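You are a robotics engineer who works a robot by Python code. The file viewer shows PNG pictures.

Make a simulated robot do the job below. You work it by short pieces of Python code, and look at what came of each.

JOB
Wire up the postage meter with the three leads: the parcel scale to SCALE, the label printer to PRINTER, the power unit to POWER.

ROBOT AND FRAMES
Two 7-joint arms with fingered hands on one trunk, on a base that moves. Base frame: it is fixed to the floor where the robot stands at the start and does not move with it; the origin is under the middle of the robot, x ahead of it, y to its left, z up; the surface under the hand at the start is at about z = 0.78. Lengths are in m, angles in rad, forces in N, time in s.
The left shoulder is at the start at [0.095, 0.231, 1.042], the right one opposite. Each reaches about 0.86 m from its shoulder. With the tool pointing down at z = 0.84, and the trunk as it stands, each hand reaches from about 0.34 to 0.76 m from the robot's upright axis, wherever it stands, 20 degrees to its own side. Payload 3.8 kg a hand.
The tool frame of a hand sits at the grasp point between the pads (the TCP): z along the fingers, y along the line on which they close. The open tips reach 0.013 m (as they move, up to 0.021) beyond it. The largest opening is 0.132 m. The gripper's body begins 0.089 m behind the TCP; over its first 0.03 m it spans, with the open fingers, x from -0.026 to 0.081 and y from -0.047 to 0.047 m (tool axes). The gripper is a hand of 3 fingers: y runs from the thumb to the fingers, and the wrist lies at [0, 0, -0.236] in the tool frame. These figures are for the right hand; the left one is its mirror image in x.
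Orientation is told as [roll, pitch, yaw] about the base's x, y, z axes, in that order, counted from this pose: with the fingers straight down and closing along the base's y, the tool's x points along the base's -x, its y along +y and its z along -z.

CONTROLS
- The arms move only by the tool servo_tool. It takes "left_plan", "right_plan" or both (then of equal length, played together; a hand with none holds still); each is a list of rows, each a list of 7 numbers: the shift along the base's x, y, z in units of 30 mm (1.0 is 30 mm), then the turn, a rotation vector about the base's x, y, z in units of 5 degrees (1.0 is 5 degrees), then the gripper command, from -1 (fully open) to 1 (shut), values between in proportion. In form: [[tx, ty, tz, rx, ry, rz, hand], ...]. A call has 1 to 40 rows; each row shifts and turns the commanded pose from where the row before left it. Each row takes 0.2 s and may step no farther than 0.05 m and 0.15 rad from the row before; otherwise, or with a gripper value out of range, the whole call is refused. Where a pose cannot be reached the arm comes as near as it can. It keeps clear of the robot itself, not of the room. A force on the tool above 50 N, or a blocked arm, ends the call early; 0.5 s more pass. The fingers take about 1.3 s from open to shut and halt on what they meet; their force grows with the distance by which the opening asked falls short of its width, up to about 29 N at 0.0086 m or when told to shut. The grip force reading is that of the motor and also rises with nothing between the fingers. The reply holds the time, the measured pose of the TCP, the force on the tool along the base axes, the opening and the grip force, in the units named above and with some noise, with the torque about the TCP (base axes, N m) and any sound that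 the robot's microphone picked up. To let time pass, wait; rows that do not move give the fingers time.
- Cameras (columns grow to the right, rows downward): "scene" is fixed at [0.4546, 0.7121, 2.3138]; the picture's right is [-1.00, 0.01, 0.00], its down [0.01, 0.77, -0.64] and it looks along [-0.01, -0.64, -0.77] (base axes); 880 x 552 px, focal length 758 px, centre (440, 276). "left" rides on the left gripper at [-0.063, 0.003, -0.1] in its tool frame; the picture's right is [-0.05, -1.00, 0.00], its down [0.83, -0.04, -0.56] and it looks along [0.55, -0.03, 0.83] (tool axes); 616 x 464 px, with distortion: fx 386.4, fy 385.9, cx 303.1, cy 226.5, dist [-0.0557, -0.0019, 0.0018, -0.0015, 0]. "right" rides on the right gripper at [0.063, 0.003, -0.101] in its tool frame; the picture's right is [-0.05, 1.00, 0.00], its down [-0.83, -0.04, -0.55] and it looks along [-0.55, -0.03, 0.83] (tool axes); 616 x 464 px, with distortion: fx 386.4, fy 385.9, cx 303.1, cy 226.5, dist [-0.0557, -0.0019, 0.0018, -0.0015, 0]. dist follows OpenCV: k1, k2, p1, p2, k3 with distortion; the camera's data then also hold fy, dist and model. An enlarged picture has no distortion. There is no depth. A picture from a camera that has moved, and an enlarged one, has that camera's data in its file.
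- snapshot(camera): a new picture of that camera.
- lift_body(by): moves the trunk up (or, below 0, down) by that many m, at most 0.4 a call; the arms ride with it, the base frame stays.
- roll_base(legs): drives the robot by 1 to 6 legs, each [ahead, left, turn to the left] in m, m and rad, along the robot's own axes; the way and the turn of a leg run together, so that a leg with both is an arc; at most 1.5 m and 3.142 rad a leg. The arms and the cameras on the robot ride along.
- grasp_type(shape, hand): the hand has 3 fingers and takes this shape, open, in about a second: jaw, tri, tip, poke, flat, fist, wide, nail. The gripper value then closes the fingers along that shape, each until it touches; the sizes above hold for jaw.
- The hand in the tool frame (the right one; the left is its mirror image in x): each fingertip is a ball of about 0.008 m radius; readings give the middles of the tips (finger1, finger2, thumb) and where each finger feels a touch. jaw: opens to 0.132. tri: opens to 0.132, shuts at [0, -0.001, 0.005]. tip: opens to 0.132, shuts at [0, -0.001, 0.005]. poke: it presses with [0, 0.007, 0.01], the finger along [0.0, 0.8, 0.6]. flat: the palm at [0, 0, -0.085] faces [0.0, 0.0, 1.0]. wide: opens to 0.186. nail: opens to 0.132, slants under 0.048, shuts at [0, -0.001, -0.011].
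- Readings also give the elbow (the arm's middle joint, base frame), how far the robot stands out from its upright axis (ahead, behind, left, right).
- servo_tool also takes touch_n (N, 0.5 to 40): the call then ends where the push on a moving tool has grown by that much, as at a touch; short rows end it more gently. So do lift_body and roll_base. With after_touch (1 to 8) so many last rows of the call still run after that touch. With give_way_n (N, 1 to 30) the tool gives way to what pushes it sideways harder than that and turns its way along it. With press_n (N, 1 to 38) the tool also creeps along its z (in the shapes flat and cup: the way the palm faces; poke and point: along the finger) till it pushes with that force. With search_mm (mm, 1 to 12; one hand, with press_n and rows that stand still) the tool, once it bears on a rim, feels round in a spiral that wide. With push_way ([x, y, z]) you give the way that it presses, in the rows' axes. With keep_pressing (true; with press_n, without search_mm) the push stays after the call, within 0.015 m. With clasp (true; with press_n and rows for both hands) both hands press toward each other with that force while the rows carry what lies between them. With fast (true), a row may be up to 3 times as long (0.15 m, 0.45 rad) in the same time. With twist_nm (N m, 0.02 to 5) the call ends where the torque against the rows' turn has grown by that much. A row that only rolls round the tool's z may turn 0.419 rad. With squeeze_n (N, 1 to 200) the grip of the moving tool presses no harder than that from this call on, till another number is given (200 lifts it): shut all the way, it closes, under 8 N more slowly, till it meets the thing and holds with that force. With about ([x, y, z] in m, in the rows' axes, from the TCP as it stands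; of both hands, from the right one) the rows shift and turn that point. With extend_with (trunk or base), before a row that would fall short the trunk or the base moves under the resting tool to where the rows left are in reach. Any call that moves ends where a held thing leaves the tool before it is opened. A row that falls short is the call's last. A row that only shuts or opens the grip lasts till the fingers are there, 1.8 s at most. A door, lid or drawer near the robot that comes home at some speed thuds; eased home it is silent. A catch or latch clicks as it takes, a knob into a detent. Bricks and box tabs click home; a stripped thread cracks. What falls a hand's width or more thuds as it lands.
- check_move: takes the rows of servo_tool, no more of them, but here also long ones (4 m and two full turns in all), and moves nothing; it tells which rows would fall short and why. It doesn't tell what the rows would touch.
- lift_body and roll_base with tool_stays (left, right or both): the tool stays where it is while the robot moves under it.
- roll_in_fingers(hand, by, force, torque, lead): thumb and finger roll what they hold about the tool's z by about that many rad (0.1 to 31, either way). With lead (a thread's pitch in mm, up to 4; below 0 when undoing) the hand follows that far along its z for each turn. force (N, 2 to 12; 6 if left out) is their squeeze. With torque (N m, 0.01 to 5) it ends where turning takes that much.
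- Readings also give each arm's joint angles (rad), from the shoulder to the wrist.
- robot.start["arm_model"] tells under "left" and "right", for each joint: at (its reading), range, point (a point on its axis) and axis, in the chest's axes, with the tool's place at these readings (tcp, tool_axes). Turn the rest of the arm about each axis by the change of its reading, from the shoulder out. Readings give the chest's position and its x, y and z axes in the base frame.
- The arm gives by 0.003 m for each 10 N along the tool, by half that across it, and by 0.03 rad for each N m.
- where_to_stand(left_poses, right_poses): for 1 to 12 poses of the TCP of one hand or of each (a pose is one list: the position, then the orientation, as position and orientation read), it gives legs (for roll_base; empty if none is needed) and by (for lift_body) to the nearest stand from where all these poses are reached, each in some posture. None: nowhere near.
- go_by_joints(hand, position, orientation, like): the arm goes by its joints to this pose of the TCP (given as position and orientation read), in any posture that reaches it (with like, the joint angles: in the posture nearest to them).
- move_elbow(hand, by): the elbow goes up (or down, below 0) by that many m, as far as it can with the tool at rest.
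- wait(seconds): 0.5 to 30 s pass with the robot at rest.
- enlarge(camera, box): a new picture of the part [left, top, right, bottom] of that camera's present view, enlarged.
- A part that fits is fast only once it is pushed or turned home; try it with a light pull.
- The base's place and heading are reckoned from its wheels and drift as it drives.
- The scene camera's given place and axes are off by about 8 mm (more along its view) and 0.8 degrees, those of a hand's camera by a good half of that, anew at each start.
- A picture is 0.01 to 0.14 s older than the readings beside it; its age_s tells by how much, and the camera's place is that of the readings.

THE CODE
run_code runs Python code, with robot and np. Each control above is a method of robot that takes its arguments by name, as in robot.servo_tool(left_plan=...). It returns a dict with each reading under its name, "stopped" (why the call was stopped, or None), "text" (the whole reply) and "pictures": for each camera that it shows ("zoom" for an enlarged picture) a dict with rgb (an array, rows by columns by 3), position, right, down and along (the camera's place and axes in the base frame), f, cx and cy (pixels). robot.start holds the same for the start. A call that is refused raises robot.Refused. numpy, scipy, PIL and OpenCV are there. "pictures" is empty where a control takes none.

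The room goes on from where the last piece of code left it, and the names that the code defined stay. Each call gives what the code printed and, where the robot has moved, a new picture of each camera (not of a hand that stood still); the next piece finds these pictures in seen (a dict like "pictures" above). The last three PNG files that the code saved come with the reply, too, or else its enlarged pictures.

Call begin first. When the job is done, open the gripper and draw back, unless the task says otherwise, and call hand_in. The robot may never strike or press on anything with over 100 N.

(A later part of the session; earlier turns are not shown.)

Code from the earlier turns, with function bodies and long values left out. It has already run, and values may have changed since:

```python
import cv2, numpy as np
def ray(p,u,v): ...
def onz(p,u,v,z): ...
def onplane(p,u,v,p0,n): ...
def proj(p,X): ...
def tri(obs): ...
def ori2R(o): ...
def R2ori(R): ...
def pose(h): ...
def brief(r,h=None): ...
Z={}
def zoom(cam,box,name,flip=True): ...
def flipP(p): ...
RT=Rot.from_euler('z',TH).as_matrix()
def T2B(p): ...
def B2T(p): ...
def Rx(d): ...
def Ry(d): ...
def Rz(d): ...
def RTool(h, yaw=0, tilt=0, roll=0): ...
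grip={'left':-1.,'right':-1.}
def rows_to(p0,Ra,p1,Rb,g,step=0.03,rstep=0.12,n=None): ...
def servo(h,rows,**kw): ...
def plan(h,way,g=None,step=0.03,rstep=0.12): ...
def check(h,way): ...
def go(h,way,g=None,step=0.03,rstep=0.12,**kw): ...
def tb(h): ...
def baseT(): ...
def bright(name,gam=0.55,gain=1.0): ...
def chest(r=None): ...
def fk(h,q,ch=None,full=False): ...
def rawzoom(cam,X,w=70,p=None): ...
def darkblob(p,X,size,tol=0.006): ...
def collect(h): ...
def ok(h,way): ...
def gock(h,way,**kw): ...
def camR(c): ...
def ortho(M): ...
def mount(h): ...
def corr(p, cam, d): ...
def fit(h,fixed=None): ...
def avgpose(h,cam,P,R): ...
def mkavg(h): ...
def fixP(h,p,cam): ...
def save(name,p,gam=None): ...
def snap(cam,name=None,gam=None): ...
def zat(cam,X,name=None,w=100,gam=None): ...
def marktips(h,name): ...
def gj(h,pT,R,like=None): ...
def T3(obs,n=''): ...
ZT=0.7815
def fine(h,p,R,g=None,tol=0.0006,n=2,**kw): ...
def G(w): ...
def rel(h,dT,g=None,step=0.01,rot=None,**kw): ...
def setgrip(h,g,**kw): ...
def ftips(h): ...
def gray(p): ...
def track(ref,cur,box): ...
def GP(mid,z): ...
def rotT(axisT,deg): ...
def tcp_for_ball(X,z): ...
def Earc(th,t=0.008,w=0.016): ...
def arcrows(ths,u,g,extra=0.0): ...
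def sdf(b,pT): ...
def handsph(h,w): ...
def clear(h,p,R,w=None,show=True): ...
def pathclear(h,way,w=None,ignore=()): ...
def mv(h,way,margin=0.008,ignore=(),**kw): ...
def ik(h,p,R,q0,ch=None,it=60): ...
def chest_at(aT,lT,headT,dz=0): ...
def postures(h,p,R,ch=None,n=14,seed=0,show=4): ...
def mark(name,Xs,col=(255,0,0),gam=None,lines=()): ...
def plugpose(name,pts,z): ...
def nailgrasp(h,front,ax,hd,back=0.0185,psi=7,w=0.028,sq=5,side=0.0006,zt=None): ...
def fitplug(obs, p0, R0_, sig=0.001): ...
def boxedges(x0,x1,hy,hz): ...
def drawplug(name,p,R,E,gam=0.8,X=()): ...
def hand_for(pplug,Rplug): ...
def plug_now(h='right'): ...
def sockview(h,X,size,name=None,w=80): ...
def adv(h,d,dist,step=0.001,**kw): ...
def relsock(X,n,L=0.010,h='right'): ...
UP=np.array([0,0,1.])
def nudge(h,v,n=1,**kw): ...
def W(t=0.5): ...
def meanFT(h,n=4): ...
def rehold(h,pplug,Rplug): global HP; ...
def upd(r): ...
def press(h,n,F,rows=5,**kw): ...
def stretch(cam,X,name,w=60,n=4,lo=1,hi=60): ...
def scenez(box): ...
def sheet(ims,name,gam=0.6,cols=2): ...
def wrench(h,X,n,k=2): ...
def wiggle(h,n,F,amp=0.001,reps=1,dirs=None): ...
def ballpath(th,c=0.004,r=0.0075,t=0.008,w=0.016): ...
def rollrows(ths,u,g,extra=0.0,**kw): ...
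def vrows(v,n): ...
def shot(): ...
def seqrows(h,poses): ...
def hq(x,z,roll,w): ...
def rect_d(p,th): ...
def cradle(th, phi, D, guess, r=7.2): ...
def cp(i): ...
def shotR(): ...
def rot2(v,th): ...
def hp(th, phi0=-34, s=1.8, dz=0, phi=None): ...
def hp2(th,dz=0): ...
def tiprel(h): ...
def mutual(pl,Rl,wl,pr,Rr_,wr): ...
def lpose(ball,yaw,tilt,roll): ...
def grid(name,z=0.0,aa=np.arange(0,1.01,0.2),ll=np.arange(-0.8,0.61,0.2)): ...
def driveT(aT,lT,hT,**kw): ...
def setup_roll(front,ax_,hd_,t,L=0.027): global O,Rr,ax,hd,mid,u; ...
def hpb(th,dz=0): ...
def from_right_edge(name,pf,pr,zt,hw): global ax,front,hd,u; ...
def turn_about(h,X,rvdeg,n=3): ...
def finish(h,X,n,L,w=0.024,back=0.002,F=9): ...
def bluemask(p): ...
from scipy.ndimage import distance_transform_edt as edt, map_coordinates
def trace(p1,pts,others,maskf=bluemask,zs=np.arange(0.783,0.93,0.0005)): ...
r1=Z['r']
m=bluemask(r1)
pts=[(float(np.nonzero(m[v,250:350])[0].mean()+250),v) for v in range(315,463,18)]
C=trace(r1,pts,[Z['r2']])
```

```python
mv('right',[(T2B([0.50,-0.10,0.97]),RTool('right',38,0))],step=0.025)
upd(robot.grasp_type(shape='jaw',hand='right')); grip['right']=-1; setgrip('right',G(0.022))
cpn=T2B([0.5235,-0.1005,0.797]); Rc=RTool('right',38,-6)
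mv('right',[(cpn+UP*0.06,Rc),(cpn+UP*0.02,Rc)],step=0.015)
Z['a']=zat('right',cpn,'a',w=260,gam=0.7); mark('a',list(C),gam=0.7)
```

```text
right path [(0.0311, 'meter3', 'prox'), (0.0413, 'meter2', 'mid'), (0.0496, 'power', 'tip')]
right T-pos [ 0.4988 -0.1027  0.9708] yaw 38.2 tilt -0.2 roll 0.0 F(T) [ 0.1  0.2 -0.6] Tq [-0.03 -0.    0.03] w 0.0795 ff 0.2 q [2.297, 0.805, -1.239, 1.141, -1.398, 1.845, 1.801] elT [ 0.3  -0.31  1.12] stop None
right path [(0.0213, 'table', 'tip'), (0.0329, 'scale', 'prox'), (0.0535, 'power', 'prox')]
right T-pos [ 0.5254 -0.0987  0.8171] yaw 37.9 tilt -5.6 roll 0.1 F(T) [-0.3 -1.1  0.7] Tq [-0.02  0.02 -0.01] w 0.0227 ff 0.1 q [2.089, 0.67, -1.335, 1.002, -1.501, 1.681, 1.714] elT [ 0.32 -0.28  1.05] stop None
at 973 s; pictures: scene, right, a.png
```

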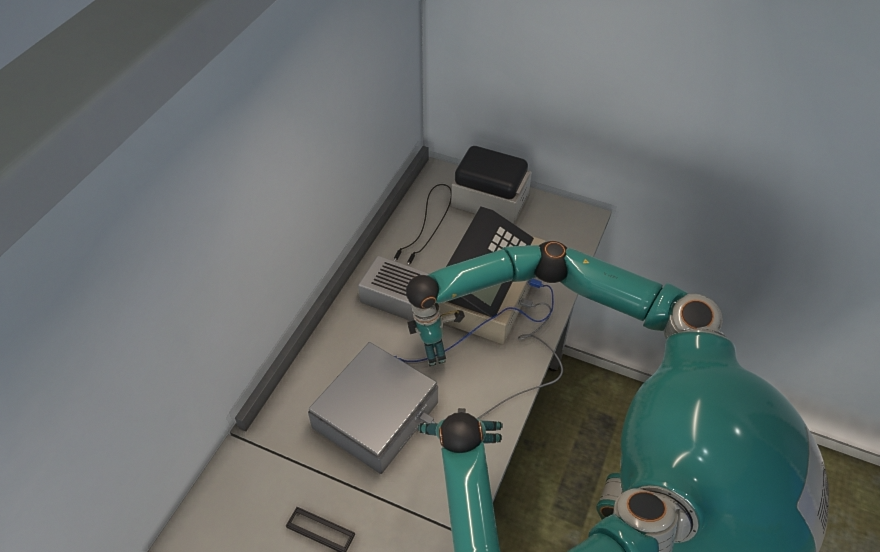

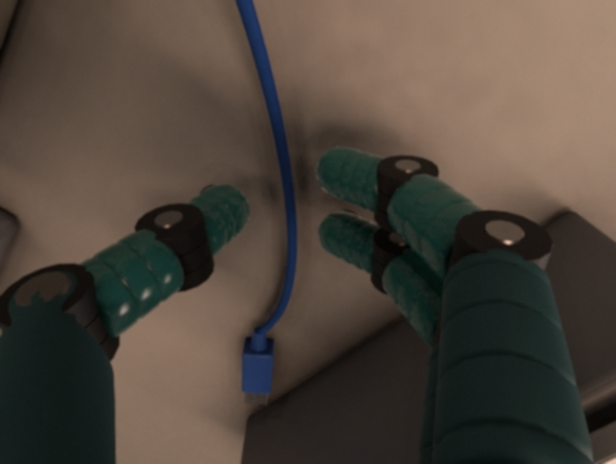

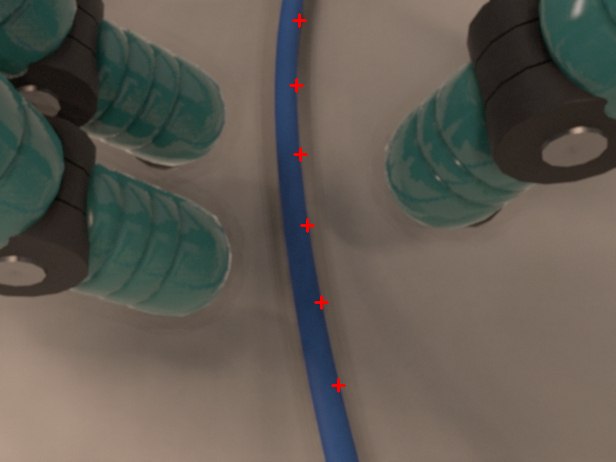

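```python
lf=RT@Rz(38)@np.array([0,1,0])
go('right',[(GP(cpn+lf*0.001,0.803),Rc)],step=0.004); setgrip('right',1,squeeze_n=4); tb('right'); ftips('right')
Z['a']=zat('right',cpn,'a',w=260,gam=0.7)
mv('right',[(T2B([0.48,-0.12,0.806]),RTool('right',33,-6))],step=0.004,touch_n=3)
Z['r']=snap('right','r')
```

```text
right T-pos [ 0.5223 -0.1007  0.8034] yaw 37.8 tilt -6.1 roll -0.2 F(T) [-0.4  0.  -0.2] Tq [-0.03 -0.03 -0.02] w 0.0 ff 3.8 q [2.072, 0.67, -1.344, 1.023, -1.51, 1.669, 1.728] elT [ 0.31 -0.28  1.04] stop None
[[0.0121, 0.0049, 0.0066], [-0.0119, 0.0044, 0.0058], [0.0005, -0.0089, 0.0059]] []
right path [(0.0076, 'table', 'tip'), (0.0355, 'scale', 'prox'), (0.0372, 'meter', 'prox')]
Traceback (most recent call last):
  File "code177", line 4, in <module>
    mv('right',[(T2B([0.48,-0.12,0.806]),RTool('right',33,-6))],step=0.004,touch_n=3)
    ~~^^^^^^^^^^^^^^^^^^^^^^^^^^^^^^^^^^^^^^^^^^^^^^^^^^^^^^^^^^^^^^^^^^^^^^^^^^^^^^^
  File "code38", line 43, in mv
    if wz[0][0]<margin: raise RuntimeError('too close')
                        ^^^^^^^^^^^^^^^^^^^^^^^^^^^^^^^
RuntimeError: too close
at 975 s; pictures: scene, right, a.png
```

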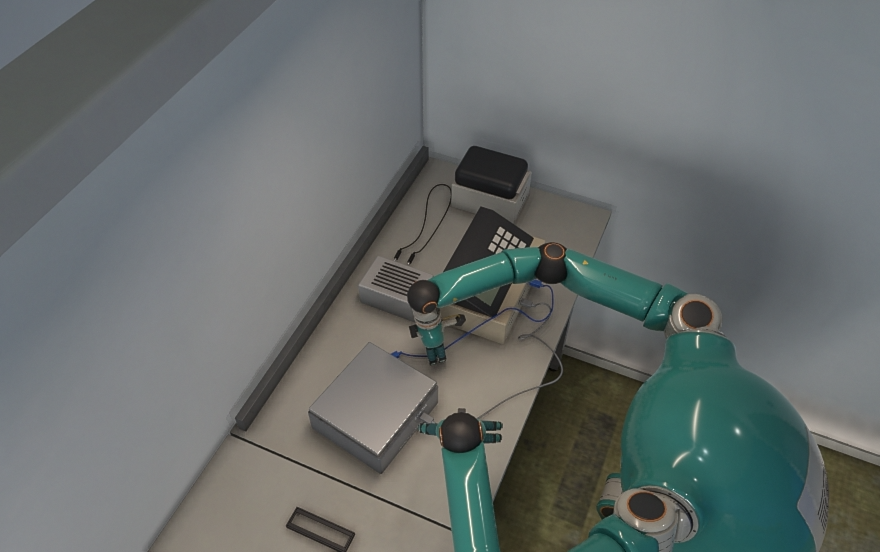

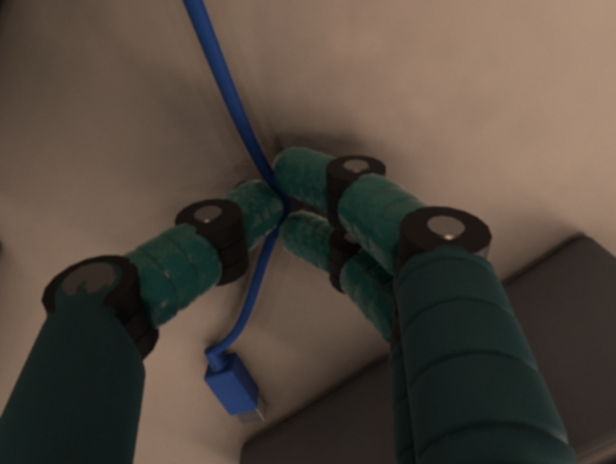

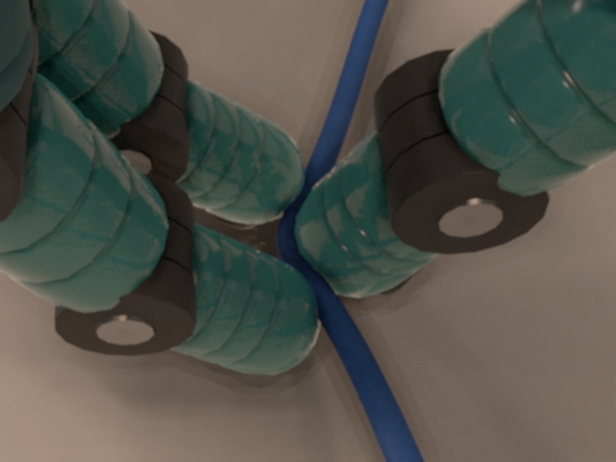

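```python
mv('right',[(T2B([0.48,-0.115,0.806]),RTool('right',38,-6)),(T2B([0.43,-0.135,0.806]),RTool('right',42,-3))],step=0.004,touch_n=3,margin=0.004)
Z['r']=snap('right','r'); Z['a']=zat('right',T2B([0.52,-0.09,0.79]),'a',w=220,gam=0.7)
```

```text
right path [(0.0076, 'table', 'tip'), (0.0249, 'meter', 'prox'), (0.0286, 'meter2', 'prox')]
right T-pos [ 0.4293 -0.1334  0.8066] yaw 41.9 tilt -3.4 roll 0.0 F(T) [-0.5 -1.   0. ] Tq [0.   0.01 0.02] w 0.0 ff 4.0 q [2.014, 0.991, -1.325, 1.665, -1.478, 1.593, 1.974] elT [ 0.29 -0.38  1.05] stop None
at 981 s; pictures: scene, right, r.png, a.png
```

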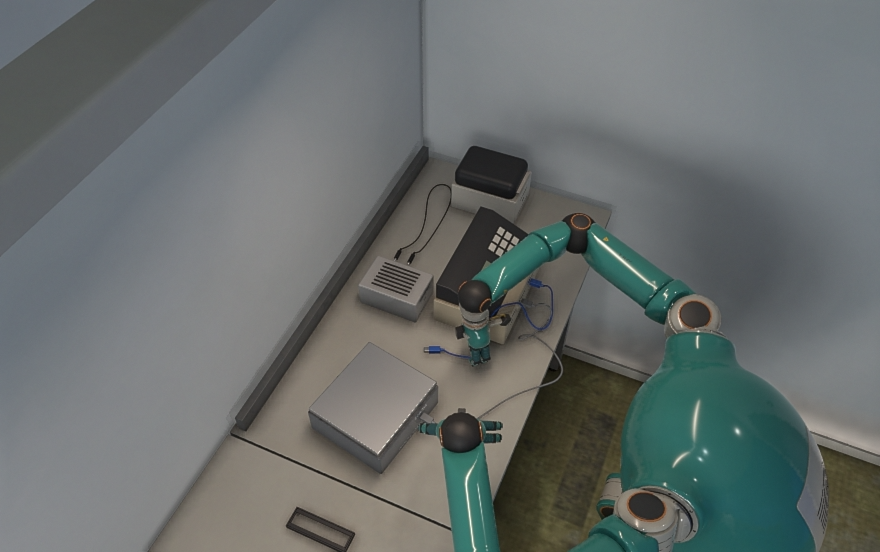

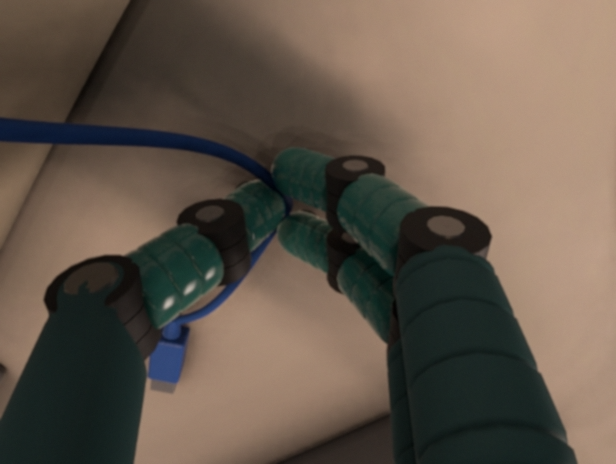

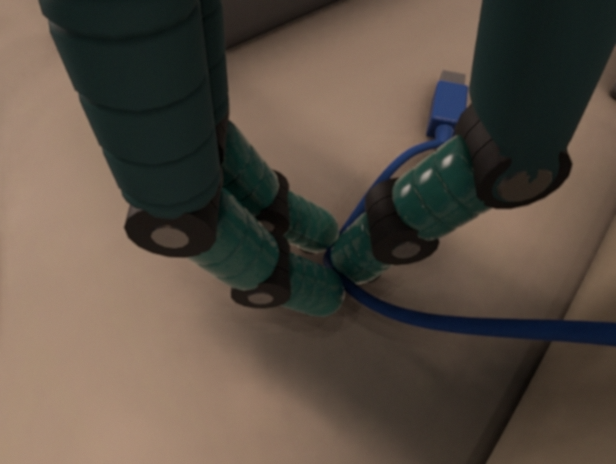

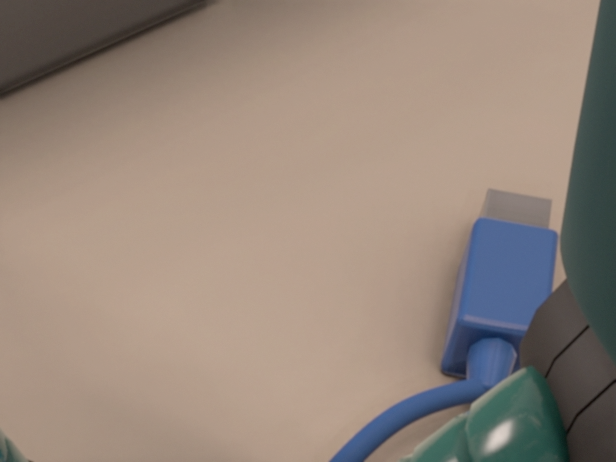

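```python
mv('right',[(T2B([0.40,-0.125,0.804]),RTool('right',42,-3))],step=0.004,touch_n=3,margin=0.004)
setgrip('right',G(0.004)); setgrip('right',G(0.01)); setgrip('right',G(0.03))
rel('right',[0,0,0.06],step=0.008)
mv('right',[(T2B([0.47,-0.11,0.88]),RTool('right',35,0))],step=0.02)
Z['r']=snap('right','r'); Z['a']=zat('right',T2B([0.505,-0.10,0.79]),'a',w=200,gam=0.7)
```

```text
right path [(0.0089, 'table', 'tip'), (0.0266, 'meter', 'prox'), (0.0303, 'meter2', 'prox')]
right T-pos [ 0.4006 -0.124   0.8041] yaw 41.9 tilt -2.8 roll 0.3 F(T) [0.3 0.9 0.1] Tq [0.   0.02 0.02] w 0.0 ff 3.5 q [2.0, 1.016, -1.314, 1.789, -1.48, 1.573, 2.073] elT [ 0.28 -0.39  1.05] stop None
right path [(0.0348, 'meter2', 'prox'), (0.0394, 'meter3', 'prox'), (0.0395, 'meter', 'mid')]
right T-pos [ 0.4724 -0.1103  0.8811] yaw 35.2 tilt 0.1 roll -0.3 F(T) [ 0.2  0.8 -0.2] Tq [-0.01 -0.03  0.03] w 0.0307 ff 0.1 q [2.133, 0.915, -1.262, 1.454, -1.442, 1.682, 1.995] elT [ 0.3  -0.35  1.08] stop None
at 989 s; pictures: scene, right, r.png, a.png
```

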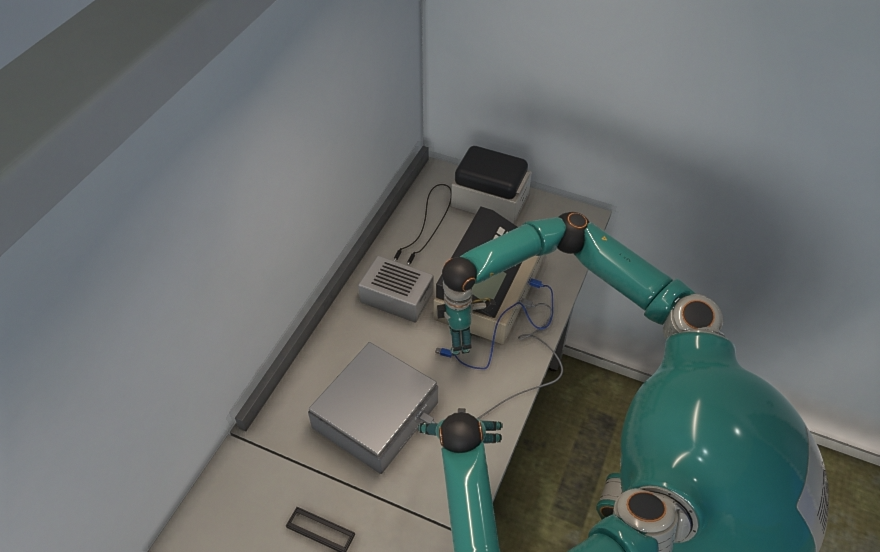

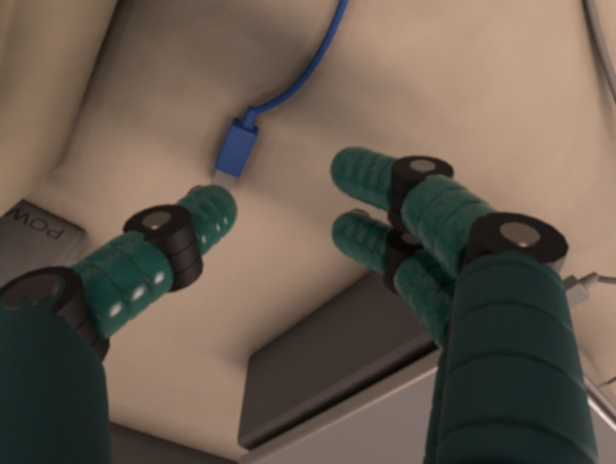

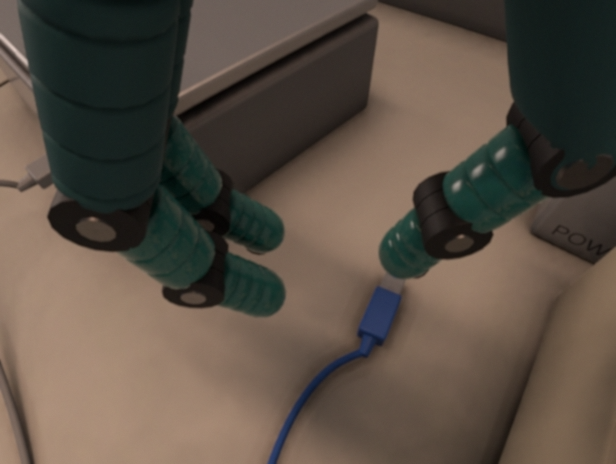

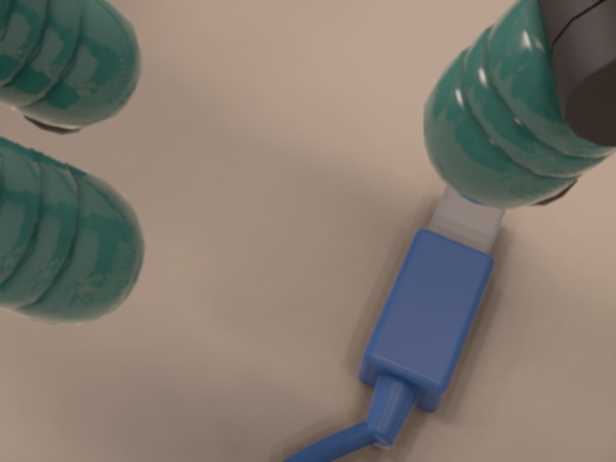

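```python
front,ax,hd=plugpose('a',[(364,356),(444,391),(419,228),(494,259)],ZT+0.012)
print('meter side',B2T(onz(Z['r'],492,455,ZT)),B2T(onz(Z['r'],556,325,ZT)))
Rg=RTool('right',hd+9,0); pg=front-ax*0.021
clear('right',GP(pg,0.788),Rg,0.028)
mv('right',[(GP(pg+T2B([-0.02,0.02,0]),0.96),Rg)],step=0.02)
upd(robot.grasp_type(shape='nail',hand='right')); grip['right']=-1; setgrip('right',G(0.027),squeeze_n=5)
mv('right',[(GP(pg-ax*0.012,0.90),Rg),(GP(pg-ax*0.012,0.83),Rg)],step=0.015,margin=0.004)
Z['a']=zat('right',GP(front-ax*0.014,0.79),'a',w=150,gam=0.8); Z['r']=snap('right','r')
```

```text
front [ 0.5152 -0.125   0.7935] hd 6.9 len 0.0266 w 0.0142 0.0141
meter side [ 0.4708 -0.2033  0.7815] [ 0.5526 -0.2134  0.7815]
right clear [(-0.0065, 'table', 'tip'), (0.0172, 'meter', 'prox'), (0.0205, 'meter3', 'prox')]
right path [(0.0435, 'meter3', 'prox'), (0.0509, 'meter2', 'prox'), (0.0566, 'meter', 'mid')]
right T-pos [ 0.4738 -0.1082  0.9584] yaw 15.9 tilt 0.3 roll 0.2 F(T) [ 0.1  0.2 -0.5] Tq [ 0.03 -0.06 -0.05] w 0.0307 ff 0.0 q [2.285, 0.899, -1.262, 1.339, -1.347, 1.792, 2.286] elT [ 0.29 -0.34  1.12] stop None
right path [(0.0159, 'meter', 'prox'), (0.019, 'meter3', 'prox'), (0.0195, 'meter2', 'prox')]
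right T-pos [ 0.4805 -0.1278  0.8308] yaw 15.9 tilt -0.1 roll 0.1 F(T) [0.4 1.3 0.3] Tq [-0.01 -0.    0.01] w 0.0273 ff 0.1 q [2.065, 0.935, -1.319, 1.454, -1.473, 1.588, 2.286] elT [ 0.3  -0.37  1.06] stop None
at 996 s; pictures: scene, right, a.png, r.png
```

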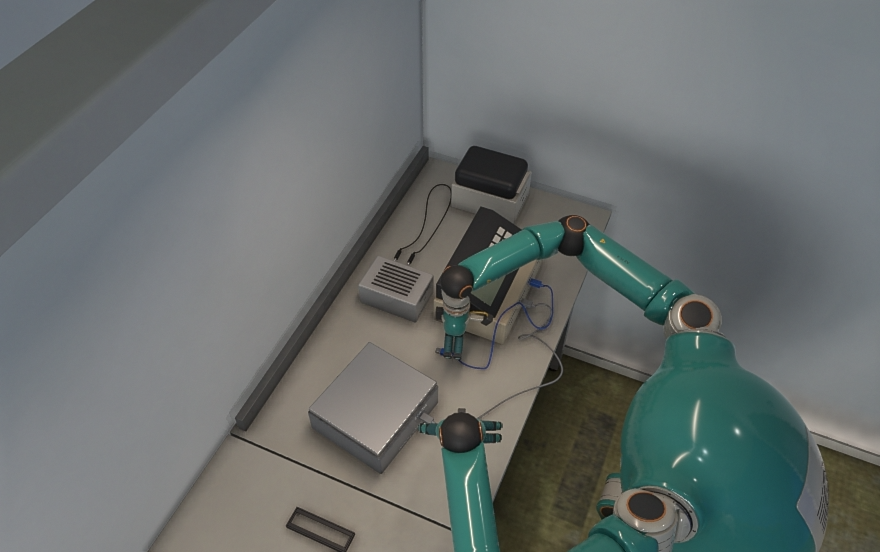

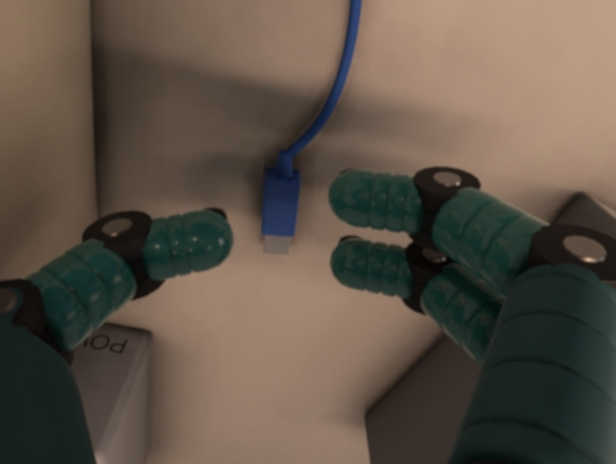

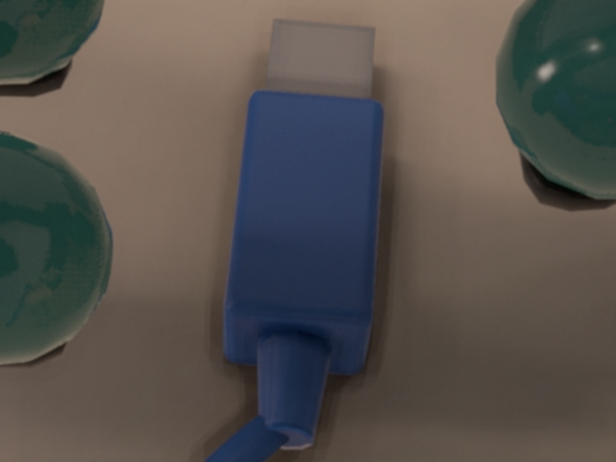

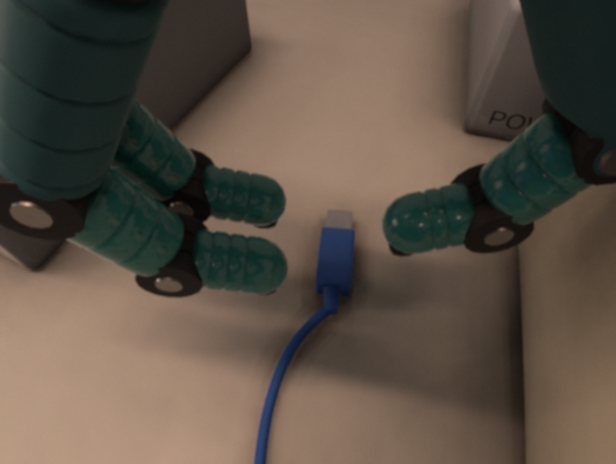

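```python
front,ax,hd=plugpose('a',[(225,304),(373,315),(250,91),(383,99)],ZT+0.012)
nailgrasp('right',front,ax,hd,back=0.021,psi=8.5,side=0.0,w=0.027)
servo('right',[[0,0,0,0,0,0,1]]*3,squeeze_n=10); ftips('right')
rel('right',[0,0,0.04],step=0.004); tb('right'); ftips('right')
Z['a']=zat('right',pose('right')[0]+UP*0.008+ax*0.005,'a',w=260,gam=0.7)
Z['l']=snap('left','l')
```

```text
front [ 0.5159 -0.1248  0.7935] hd 7.1 len 0.0260 w 0.0146 0.0143
STOPPED stopped in row 12 (right hand): the force on the tool changed by as much as was asked; the commanded pose now lies on the row's line, as far along as the tool got
right T-pos [ 0.4967 -0.1278  0.7781] yaw 15.6 tilt 0.2 roll -0.2 F(T) [-0.3  0.5  0.1] Tq [-0.   -0.01  0.  ] w 0.0274 ff 0.0 q [1.99, 0.881, -1.349, 1.382, -1.538, 1.506, 2.251] elT [ 0.3  -0.35  1.03] stop stopped in row 12 (right hand): the force on the tool changed by as much as was asked; the commanded pose now lies on the row's line, as far along as the tool got
[[0.0123, 0.0216, -0.0108], [-0.0125, 0.0213, -0.011], [-0.0001, -0.0226, -0.0122]] []
right T-pos [ 0.4968 -0.1276  0.778 ] yaw 15.6 tilt 0.3 roll -0.2 F(T) [-0.5 -0.9  4.1] Tq [ 0.02 -0.01  0.01] w 0.0274 ff 0.0 q [1.99, 0.881, -1.349, 1.382, -1.539, 1.504, 2.251] elT [ 0.3  -0.35  1.03] stop None
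[[0.0123, 0.0216, -0.0108], [-0.0125, 0.0213, -0.011], [-0.0001, -0.0226, -0.0122]] ['right_touch: [[0.0129, 0.017, -0.0031], [-0.0095, 0.0176, -0.0027], [0.0005, -0.0213, -0.0038]]']
right T-pos [ 0.4969 -0.1274  0.778 ] yaw 15.6 tilt 0.3 roll -0.2 F(T) [0.1 0.8 2.3] Tq [ 0.05  0.02 -0.03] w 0.0111 ff 4.8 q [1.99, 0.88, -1.349, 1.381, -1.539, 1.504, 2.251] elT [ 0.3  -0.35  1.03] stop None
[[0.0118, 0.0121, -0.0105], [-0.0123, 0.0108, -0.0115], [0.0002, -0.0161, -0.0122]] ['right_touch: [[0.0099, 0.011, -0.0051], [-0.011, 0.0084, -0.0059], [-0.0011, -0.0111, -0.0112]]']
[[0.0127, 0.0115, -0.0111], [-0.0123, 0.0108, -0.0115], [0.0001, -0.0149, -0.0117]] ['right_touch: [[0.0084, 0.0066, -0.0105], [-0.0102, 0.0072, -0.0073], [-0.002, -0.0106, -0.0088]]']
right T-pos [ 0.4952 -0.1267  0.816 ] yaw 15.6 tilt 0.2 roll -0.2 F(T) [ 1.1 -0.6  0. ] Tq [ 0.   -0.01  0.01] w 0.009 ff 9.9 q [2.044, 0.897, -1.323, 1.384, -1.503, 1.571, 2.251] elT [ 0.3  -0.35  1.05] stop None
[[0.0127, 0.0115, -0.0111], [-0.0123, 0.0108, -0.0115], [0.0001, -0.0149, -0.0117]] ['right_touch: [[0.0076, 0.0074, -0.0115], [-0.0099, 0.0052, -0.009], [-0.0015, -0.0091, -0.01]]']
at 1008 s; pictures: scene, right, a.png, l.png
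```

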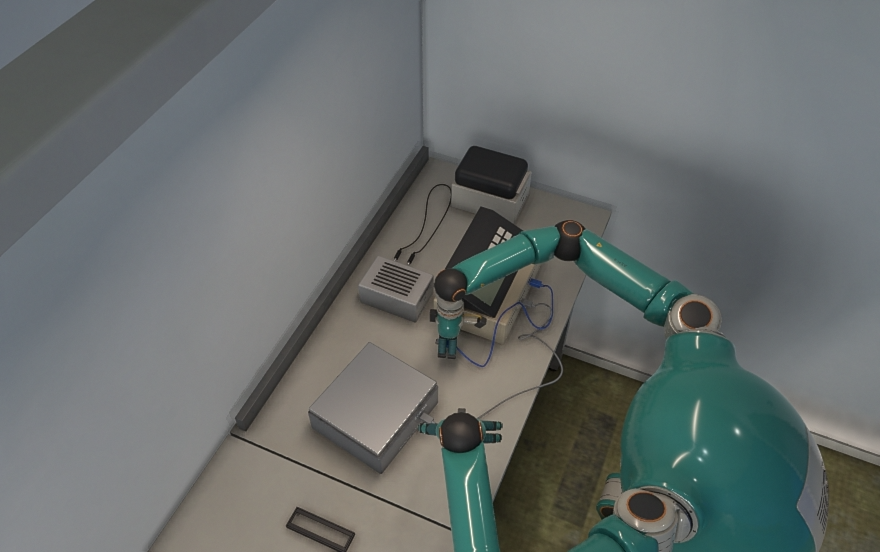

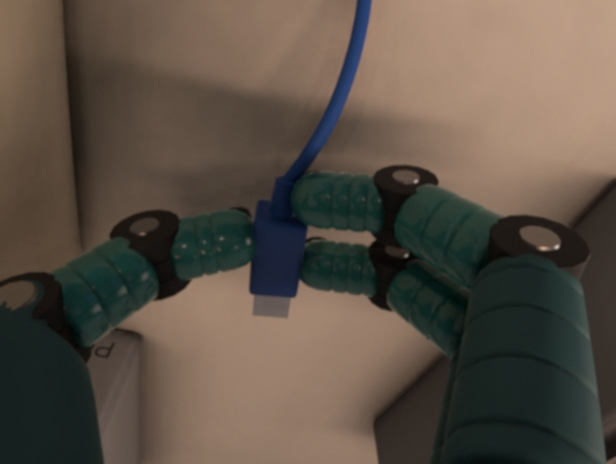

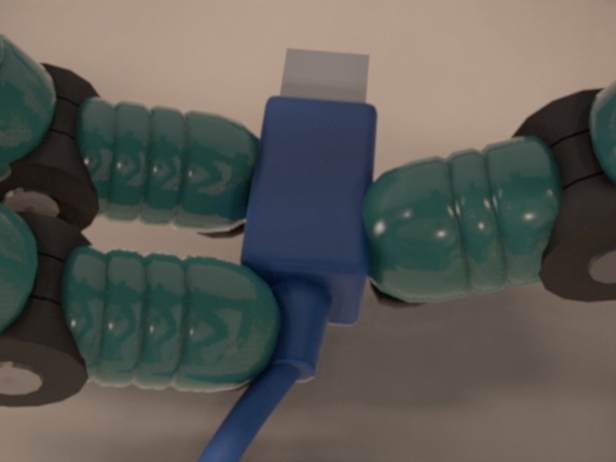

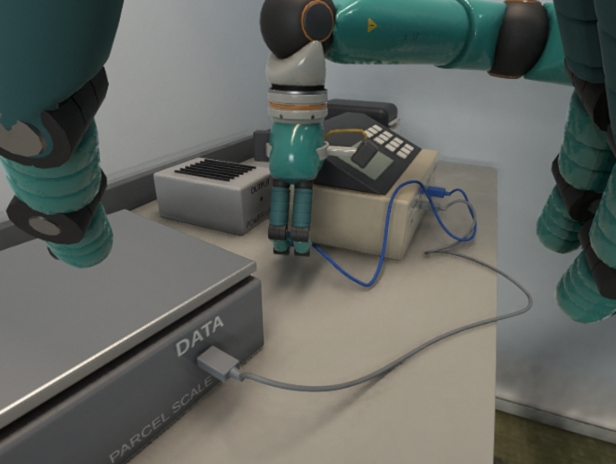

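```python
P,R=pose('right'); rehold('right',P+R@np.array([-0.021,-0.0035,-0.0100]),RT@Rz(4.5))
way=[(T2B([0.45,-0.13,0.92]),RTool('right',15)),(T2B([0.38,-0.18,1.03]),RTool('right',15,3)),(T2B([0.33,-0.30,1.13]),RTool('right',12,12))]
mv('right',way,step=0.012,rstep=0.06)
Z['l']=snap('left','l')
```

```text
right path [(0.0208, 'meter', 'prox'), (0.0212, 'meter3', 'prox'), (0.0214, 'table', 'tip')]
right T-pos [ 0.3342 -0.3002  1.1284] yaw 12.1 tilt 11.9 roll 0.5 F(T) [ 0.   0.2 -0.3] Tq [0.01 0.03 0.03] w 0.0089 ff 9.7 q [2.611, 1.578, -1.189, 1.759, -1.1, 2.016, 2.276] elT [ 0.14 -0.49  1.18] stop None
at 1015 s; pictures: scene, right, l.png
```

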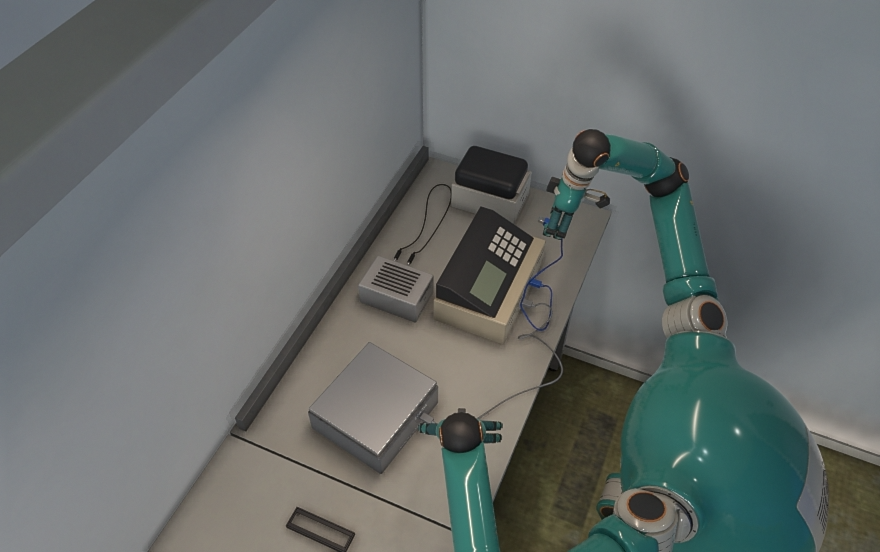

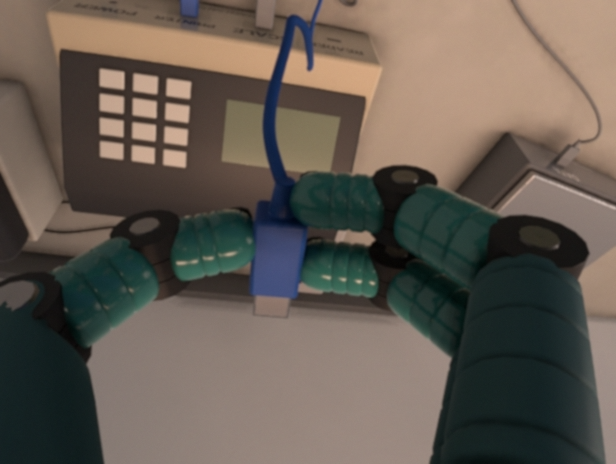

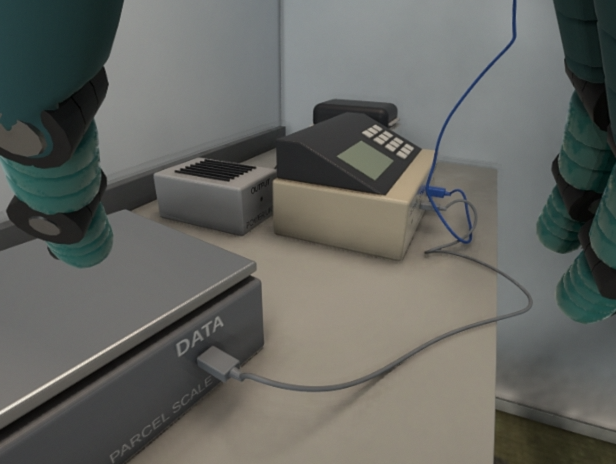

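```python
way=[(T2B([0.28,-0.42,1.17]),RTool('right',10,15)),(T2B([0.25,-0.56,1.13]),RTool('right',10,15))]
mv('right',way,step=0.006,rstep=0.06,touch_n=3)
Z['l']=snap('left','l'); Z['e']=zat('left',T2B([0.31,-0.37,0.86]),'e',w=160)
```

```text
right path [(0.1474, 'wall', 'wrist'), (0.224, 'meter3', 'tip'), (0.235, 'meter2', 'tip')]
right hand would fall short: row 2, 3, 4, 5, 6, 7 (row 2: joint 1, 6 at its end (1 is at the shoulder); short by 0.042 m and 0.017 rad; another posture of the arm reaches the last pose; with extend_with the robot looks for a place from which the rows are in reach)
Traceback (most recent call last):
  File "code183", line 2, in <module>
    mv('right',way,step=0.006,rstep=0.06,touch_n=3)
    ~~^^^^^^^^^^^^^^^^^^^^^^^^^^^^^^^^^^^^^^^^^^^^^
  File "code38", line 44, in mv
    if not ok(h,way): raise RuntimeError('out of reach')
                      ^^^^^^^^^^^^^^^^^^^^^^^^^^^^^^^^^^
RuntimeError: out of reach
at 1016 s; pictures: scene
```

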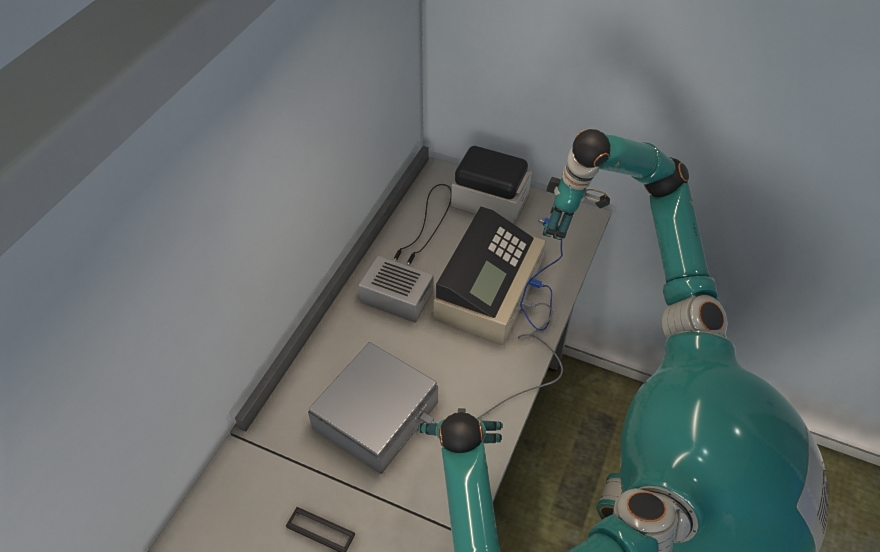

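```python
way=[(T2B([0.31,-0.42,1.13]),RTool('right',8,25)),(T2B([0.29,-0.55,1.09]),RTool('right',5,28))]
mv('right',way,step=0.006,rstep=0.06,touch_n=3)
Z['l']=snap('left','l'); Z['e']=zat('left',T2B([0.31,-0.37,0.86]),'e',w=160)
```

```text
right path [(0.1583, 'wall', 'wrist'), (0.2224, 'meter2', 'tip'), (0.224, 'meter3', 'tip')]
right T-pos [ 0.2886 -0.5485  1.0916] yaw 5.2 tilt 27.8 roll -0.6 F(T) [-0.  -0.1 -0.3] Tq [-0.02  0.01  0.  ] w 0.0089 ff 10.0 q [2.506, 2.227, -1.237, 1.721, -1.316, 1.817, 1.613] elT [-0.04 -0.56  1.1 ] stop None
at 1027 s; pictures: scene, right, l.png, e.png
```

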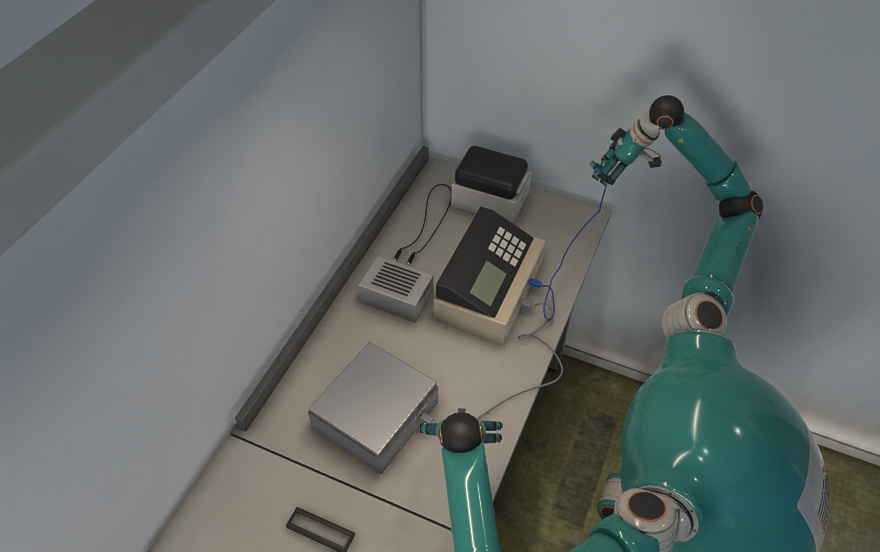

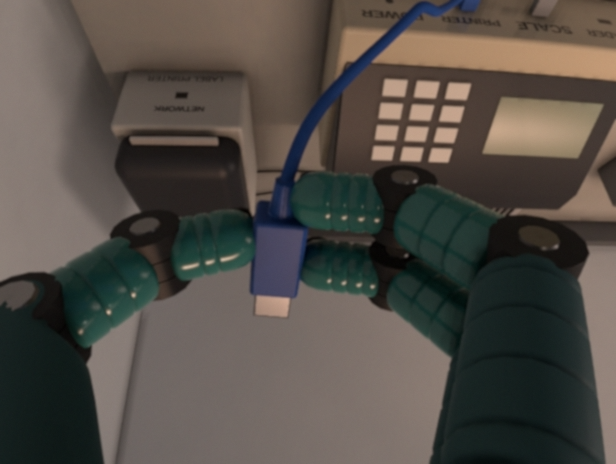

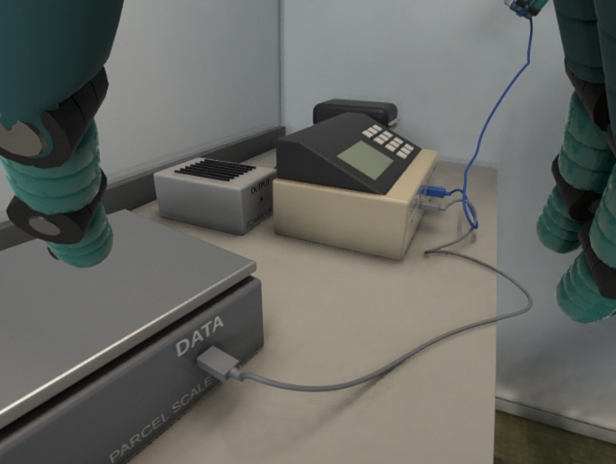

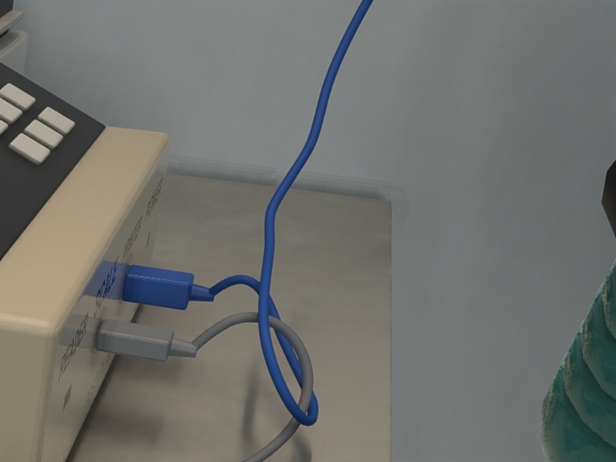

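```python
way=[(T2B([0.20,-0.57,1.07]),RTool('right',-5,22)),(T2B([0.12,-0.60,1.06]),RTool('right',-15,18))]
mv('right',way,step=0.006,rstep=0.06,touch_n=2.5)
Z['l']=snap('left','l'); Z['e']=zat('left',T2B([0.28,-0.37,0.86]),'e',w=160)
```

```text
right path [(0.1153, 'wall', 'prox'), (0.2241, 'meter2', 'tip'), (0.2261, 'meter3', 'tip')]
right hand would fall short: row 4 (row 4: joint 2, 6 at its end (1 is at the shoulder); short by 0.018 m and 0.035 rad; another posture of the arm reaches the last pose; with extend_with the robot looks for a place from which the rows are in reach)
Traceback (most recent call last):
  File "code185", line 2, in <module>
    mv('right',way,step=0.006,rstep=0.06,touch_n=2.5)
    ~~^^^^^^^^^^^^^^^^^^^^^^^^^^^^^^^^^^^^^^^^^^^^^^^
  File "code38", line 44, in mv
    if not ok(h,way): raise RuntimeError('out of reach')
                      ^^^^^^^^^^^^^^^^^^^^^^^^^^^^^^^^^^
RuntimeError: out of reach
at 1027 s; pictures: scene
```

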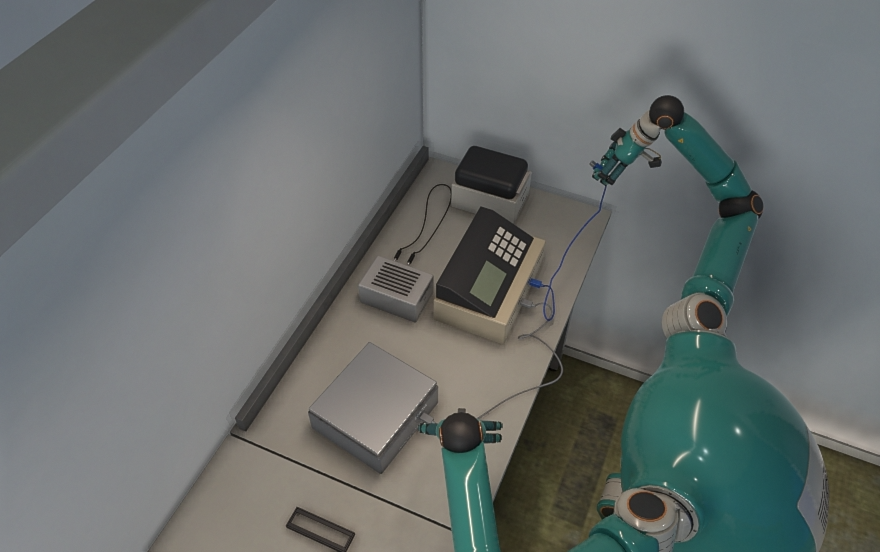

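```python
way=[(T2B([0.20,-0.58,1.05]),RTool('right',-5,15)),(T2B([0.14,-0.61,1.0]),RTool('right',-10,8))]
mv('right',way,step=0.006,rstep=0.06,touch_n=2.5)
Z['l']=snap('left','l'); Z['e']=zat('left',T2B([0.28,-0.37,0.86]),'e',w=160)
```

```text
right path [(0.1022, 'wall', 'prox'), (0.2241, 'meter2', 'tip'), (0.2261, 'meter3', 'tip')]
right T-pos [ 0.1398 -0.6104  1.0002] yaw -10.2 tilt 8.2 roll -0.2 F(T) [-0.4  0.1 -0.1] Tq [-0.    0.03 -0.02] w 0.0083 ff 10.1 q [2.243, 2.564, -1.274, 1.817, -1.288, 1.913, 1.576] elT [-0.14 -0.53  1.09] stop None
at 1035 s; pictures: scene, right, l.png, e.png
```

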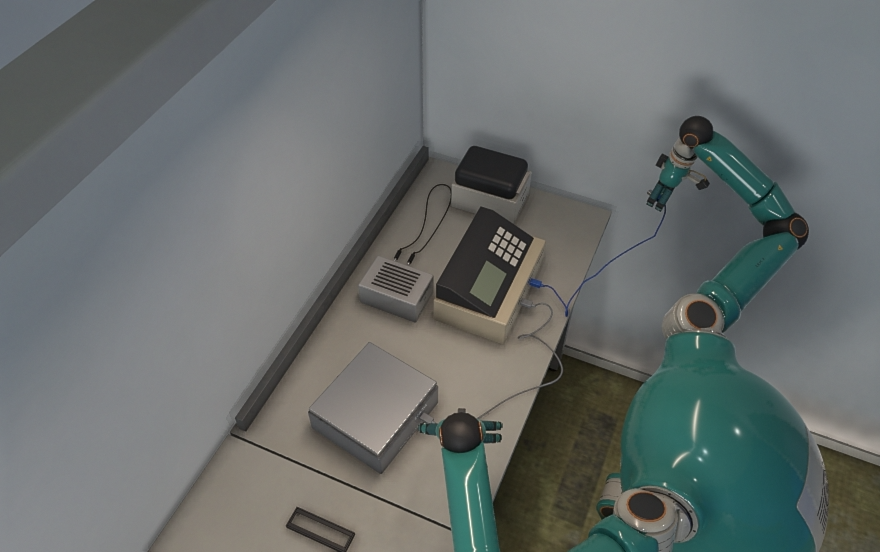

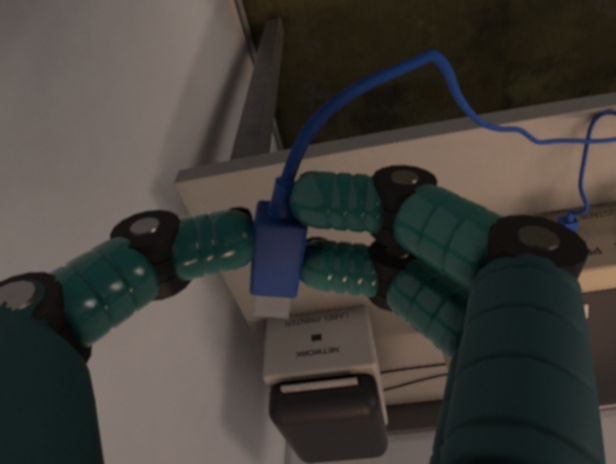

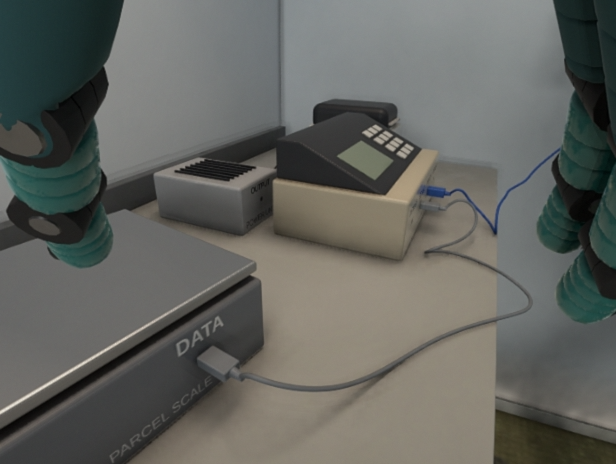

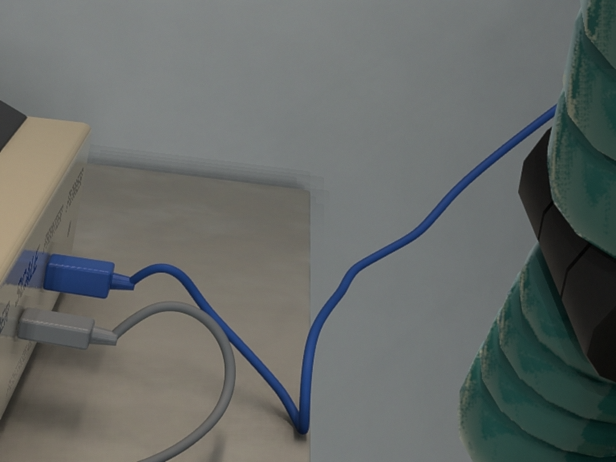

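```python
mv('right',[(T2B([0.17,-0.61,0.88]),RTool('right',0,3)),(T2B([0.25,-0.61,0.85]),RTool('right',8,0))],step=0.01,rstep=0.06)
mv('left',[(T2B([0.33,0.15,1.02]),None)],step=0.03)
driveT(0.01,-0.05,0); tb('right'); tb('left')
Z['r']=snap('right','r')
```

```text
right path [(0.0585, 'table', 'tip'), (0.1006, 'wall', 'prox'), (0.1241, 'meter', 'prox')]
right T-pos [ 0.2501 -0.6102  0.8503] yaw 8.1 tilt 0.1 roll 0.3 F(T) [ 0.1  0.2 -0.3] Tq [-0.01 -0.    0.  ] w 0.0083 ff 9.9 q [2.211, 2.251, -1.754, 1.716, -1.361, 1.522, 1.349] elT [-0.04 -0.56  1.1 ] stop None
left path [(0.1173, 'scale', 'tip'), (0.1803, 'table', 'tip'), (0.34, 'meter', 'tip')]
left T-pos [0.3316 0.1505 1.0189] yaw -70.2 tilt 29.9 roll -0.2 F(T) [ 0.6 -0.1 -0.6] Tq [ 0.   -0.01 -0.03] w 0.1313 ff 0.0 q [2.004, 1.578, -0.808, 2.082, -1.026, 1.414, 1.457] elT [0.15 0.49 1.11] stop None
base T [ 0.0114 -0.0505] head 0.2291831180523295
None
right T-pos [ 0.369  -0.6502  0.8501] yaw 7.8 tilt 0.1 roll 0.3 F(T) [-0.9 -1.2  0.5] Tq [-0.04  0.02  0.  ] w 0.0083 ff 9.4 q [2.211, 2.253, -1.754, 1.717, -1.361, 1.522, 1.349] elT [ 0.08 -0.6   1.09] stop None
left T-pos [0.454  0.1104 1.0193] yaw -70.3 tilt 29.8 roll -0.2 F(T) [-1.1 -0.1  0.6] Tq [-0.04  0.04  0.03] w 0.1313 ff 0.0 q [2.004, 1.576, -0.808, 2.08, -1.025, 1.415, 1.457] elT [0.27 0.46 1.1 ] stop None
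at 1042 s; pictures: scene, right, left, r.png
```

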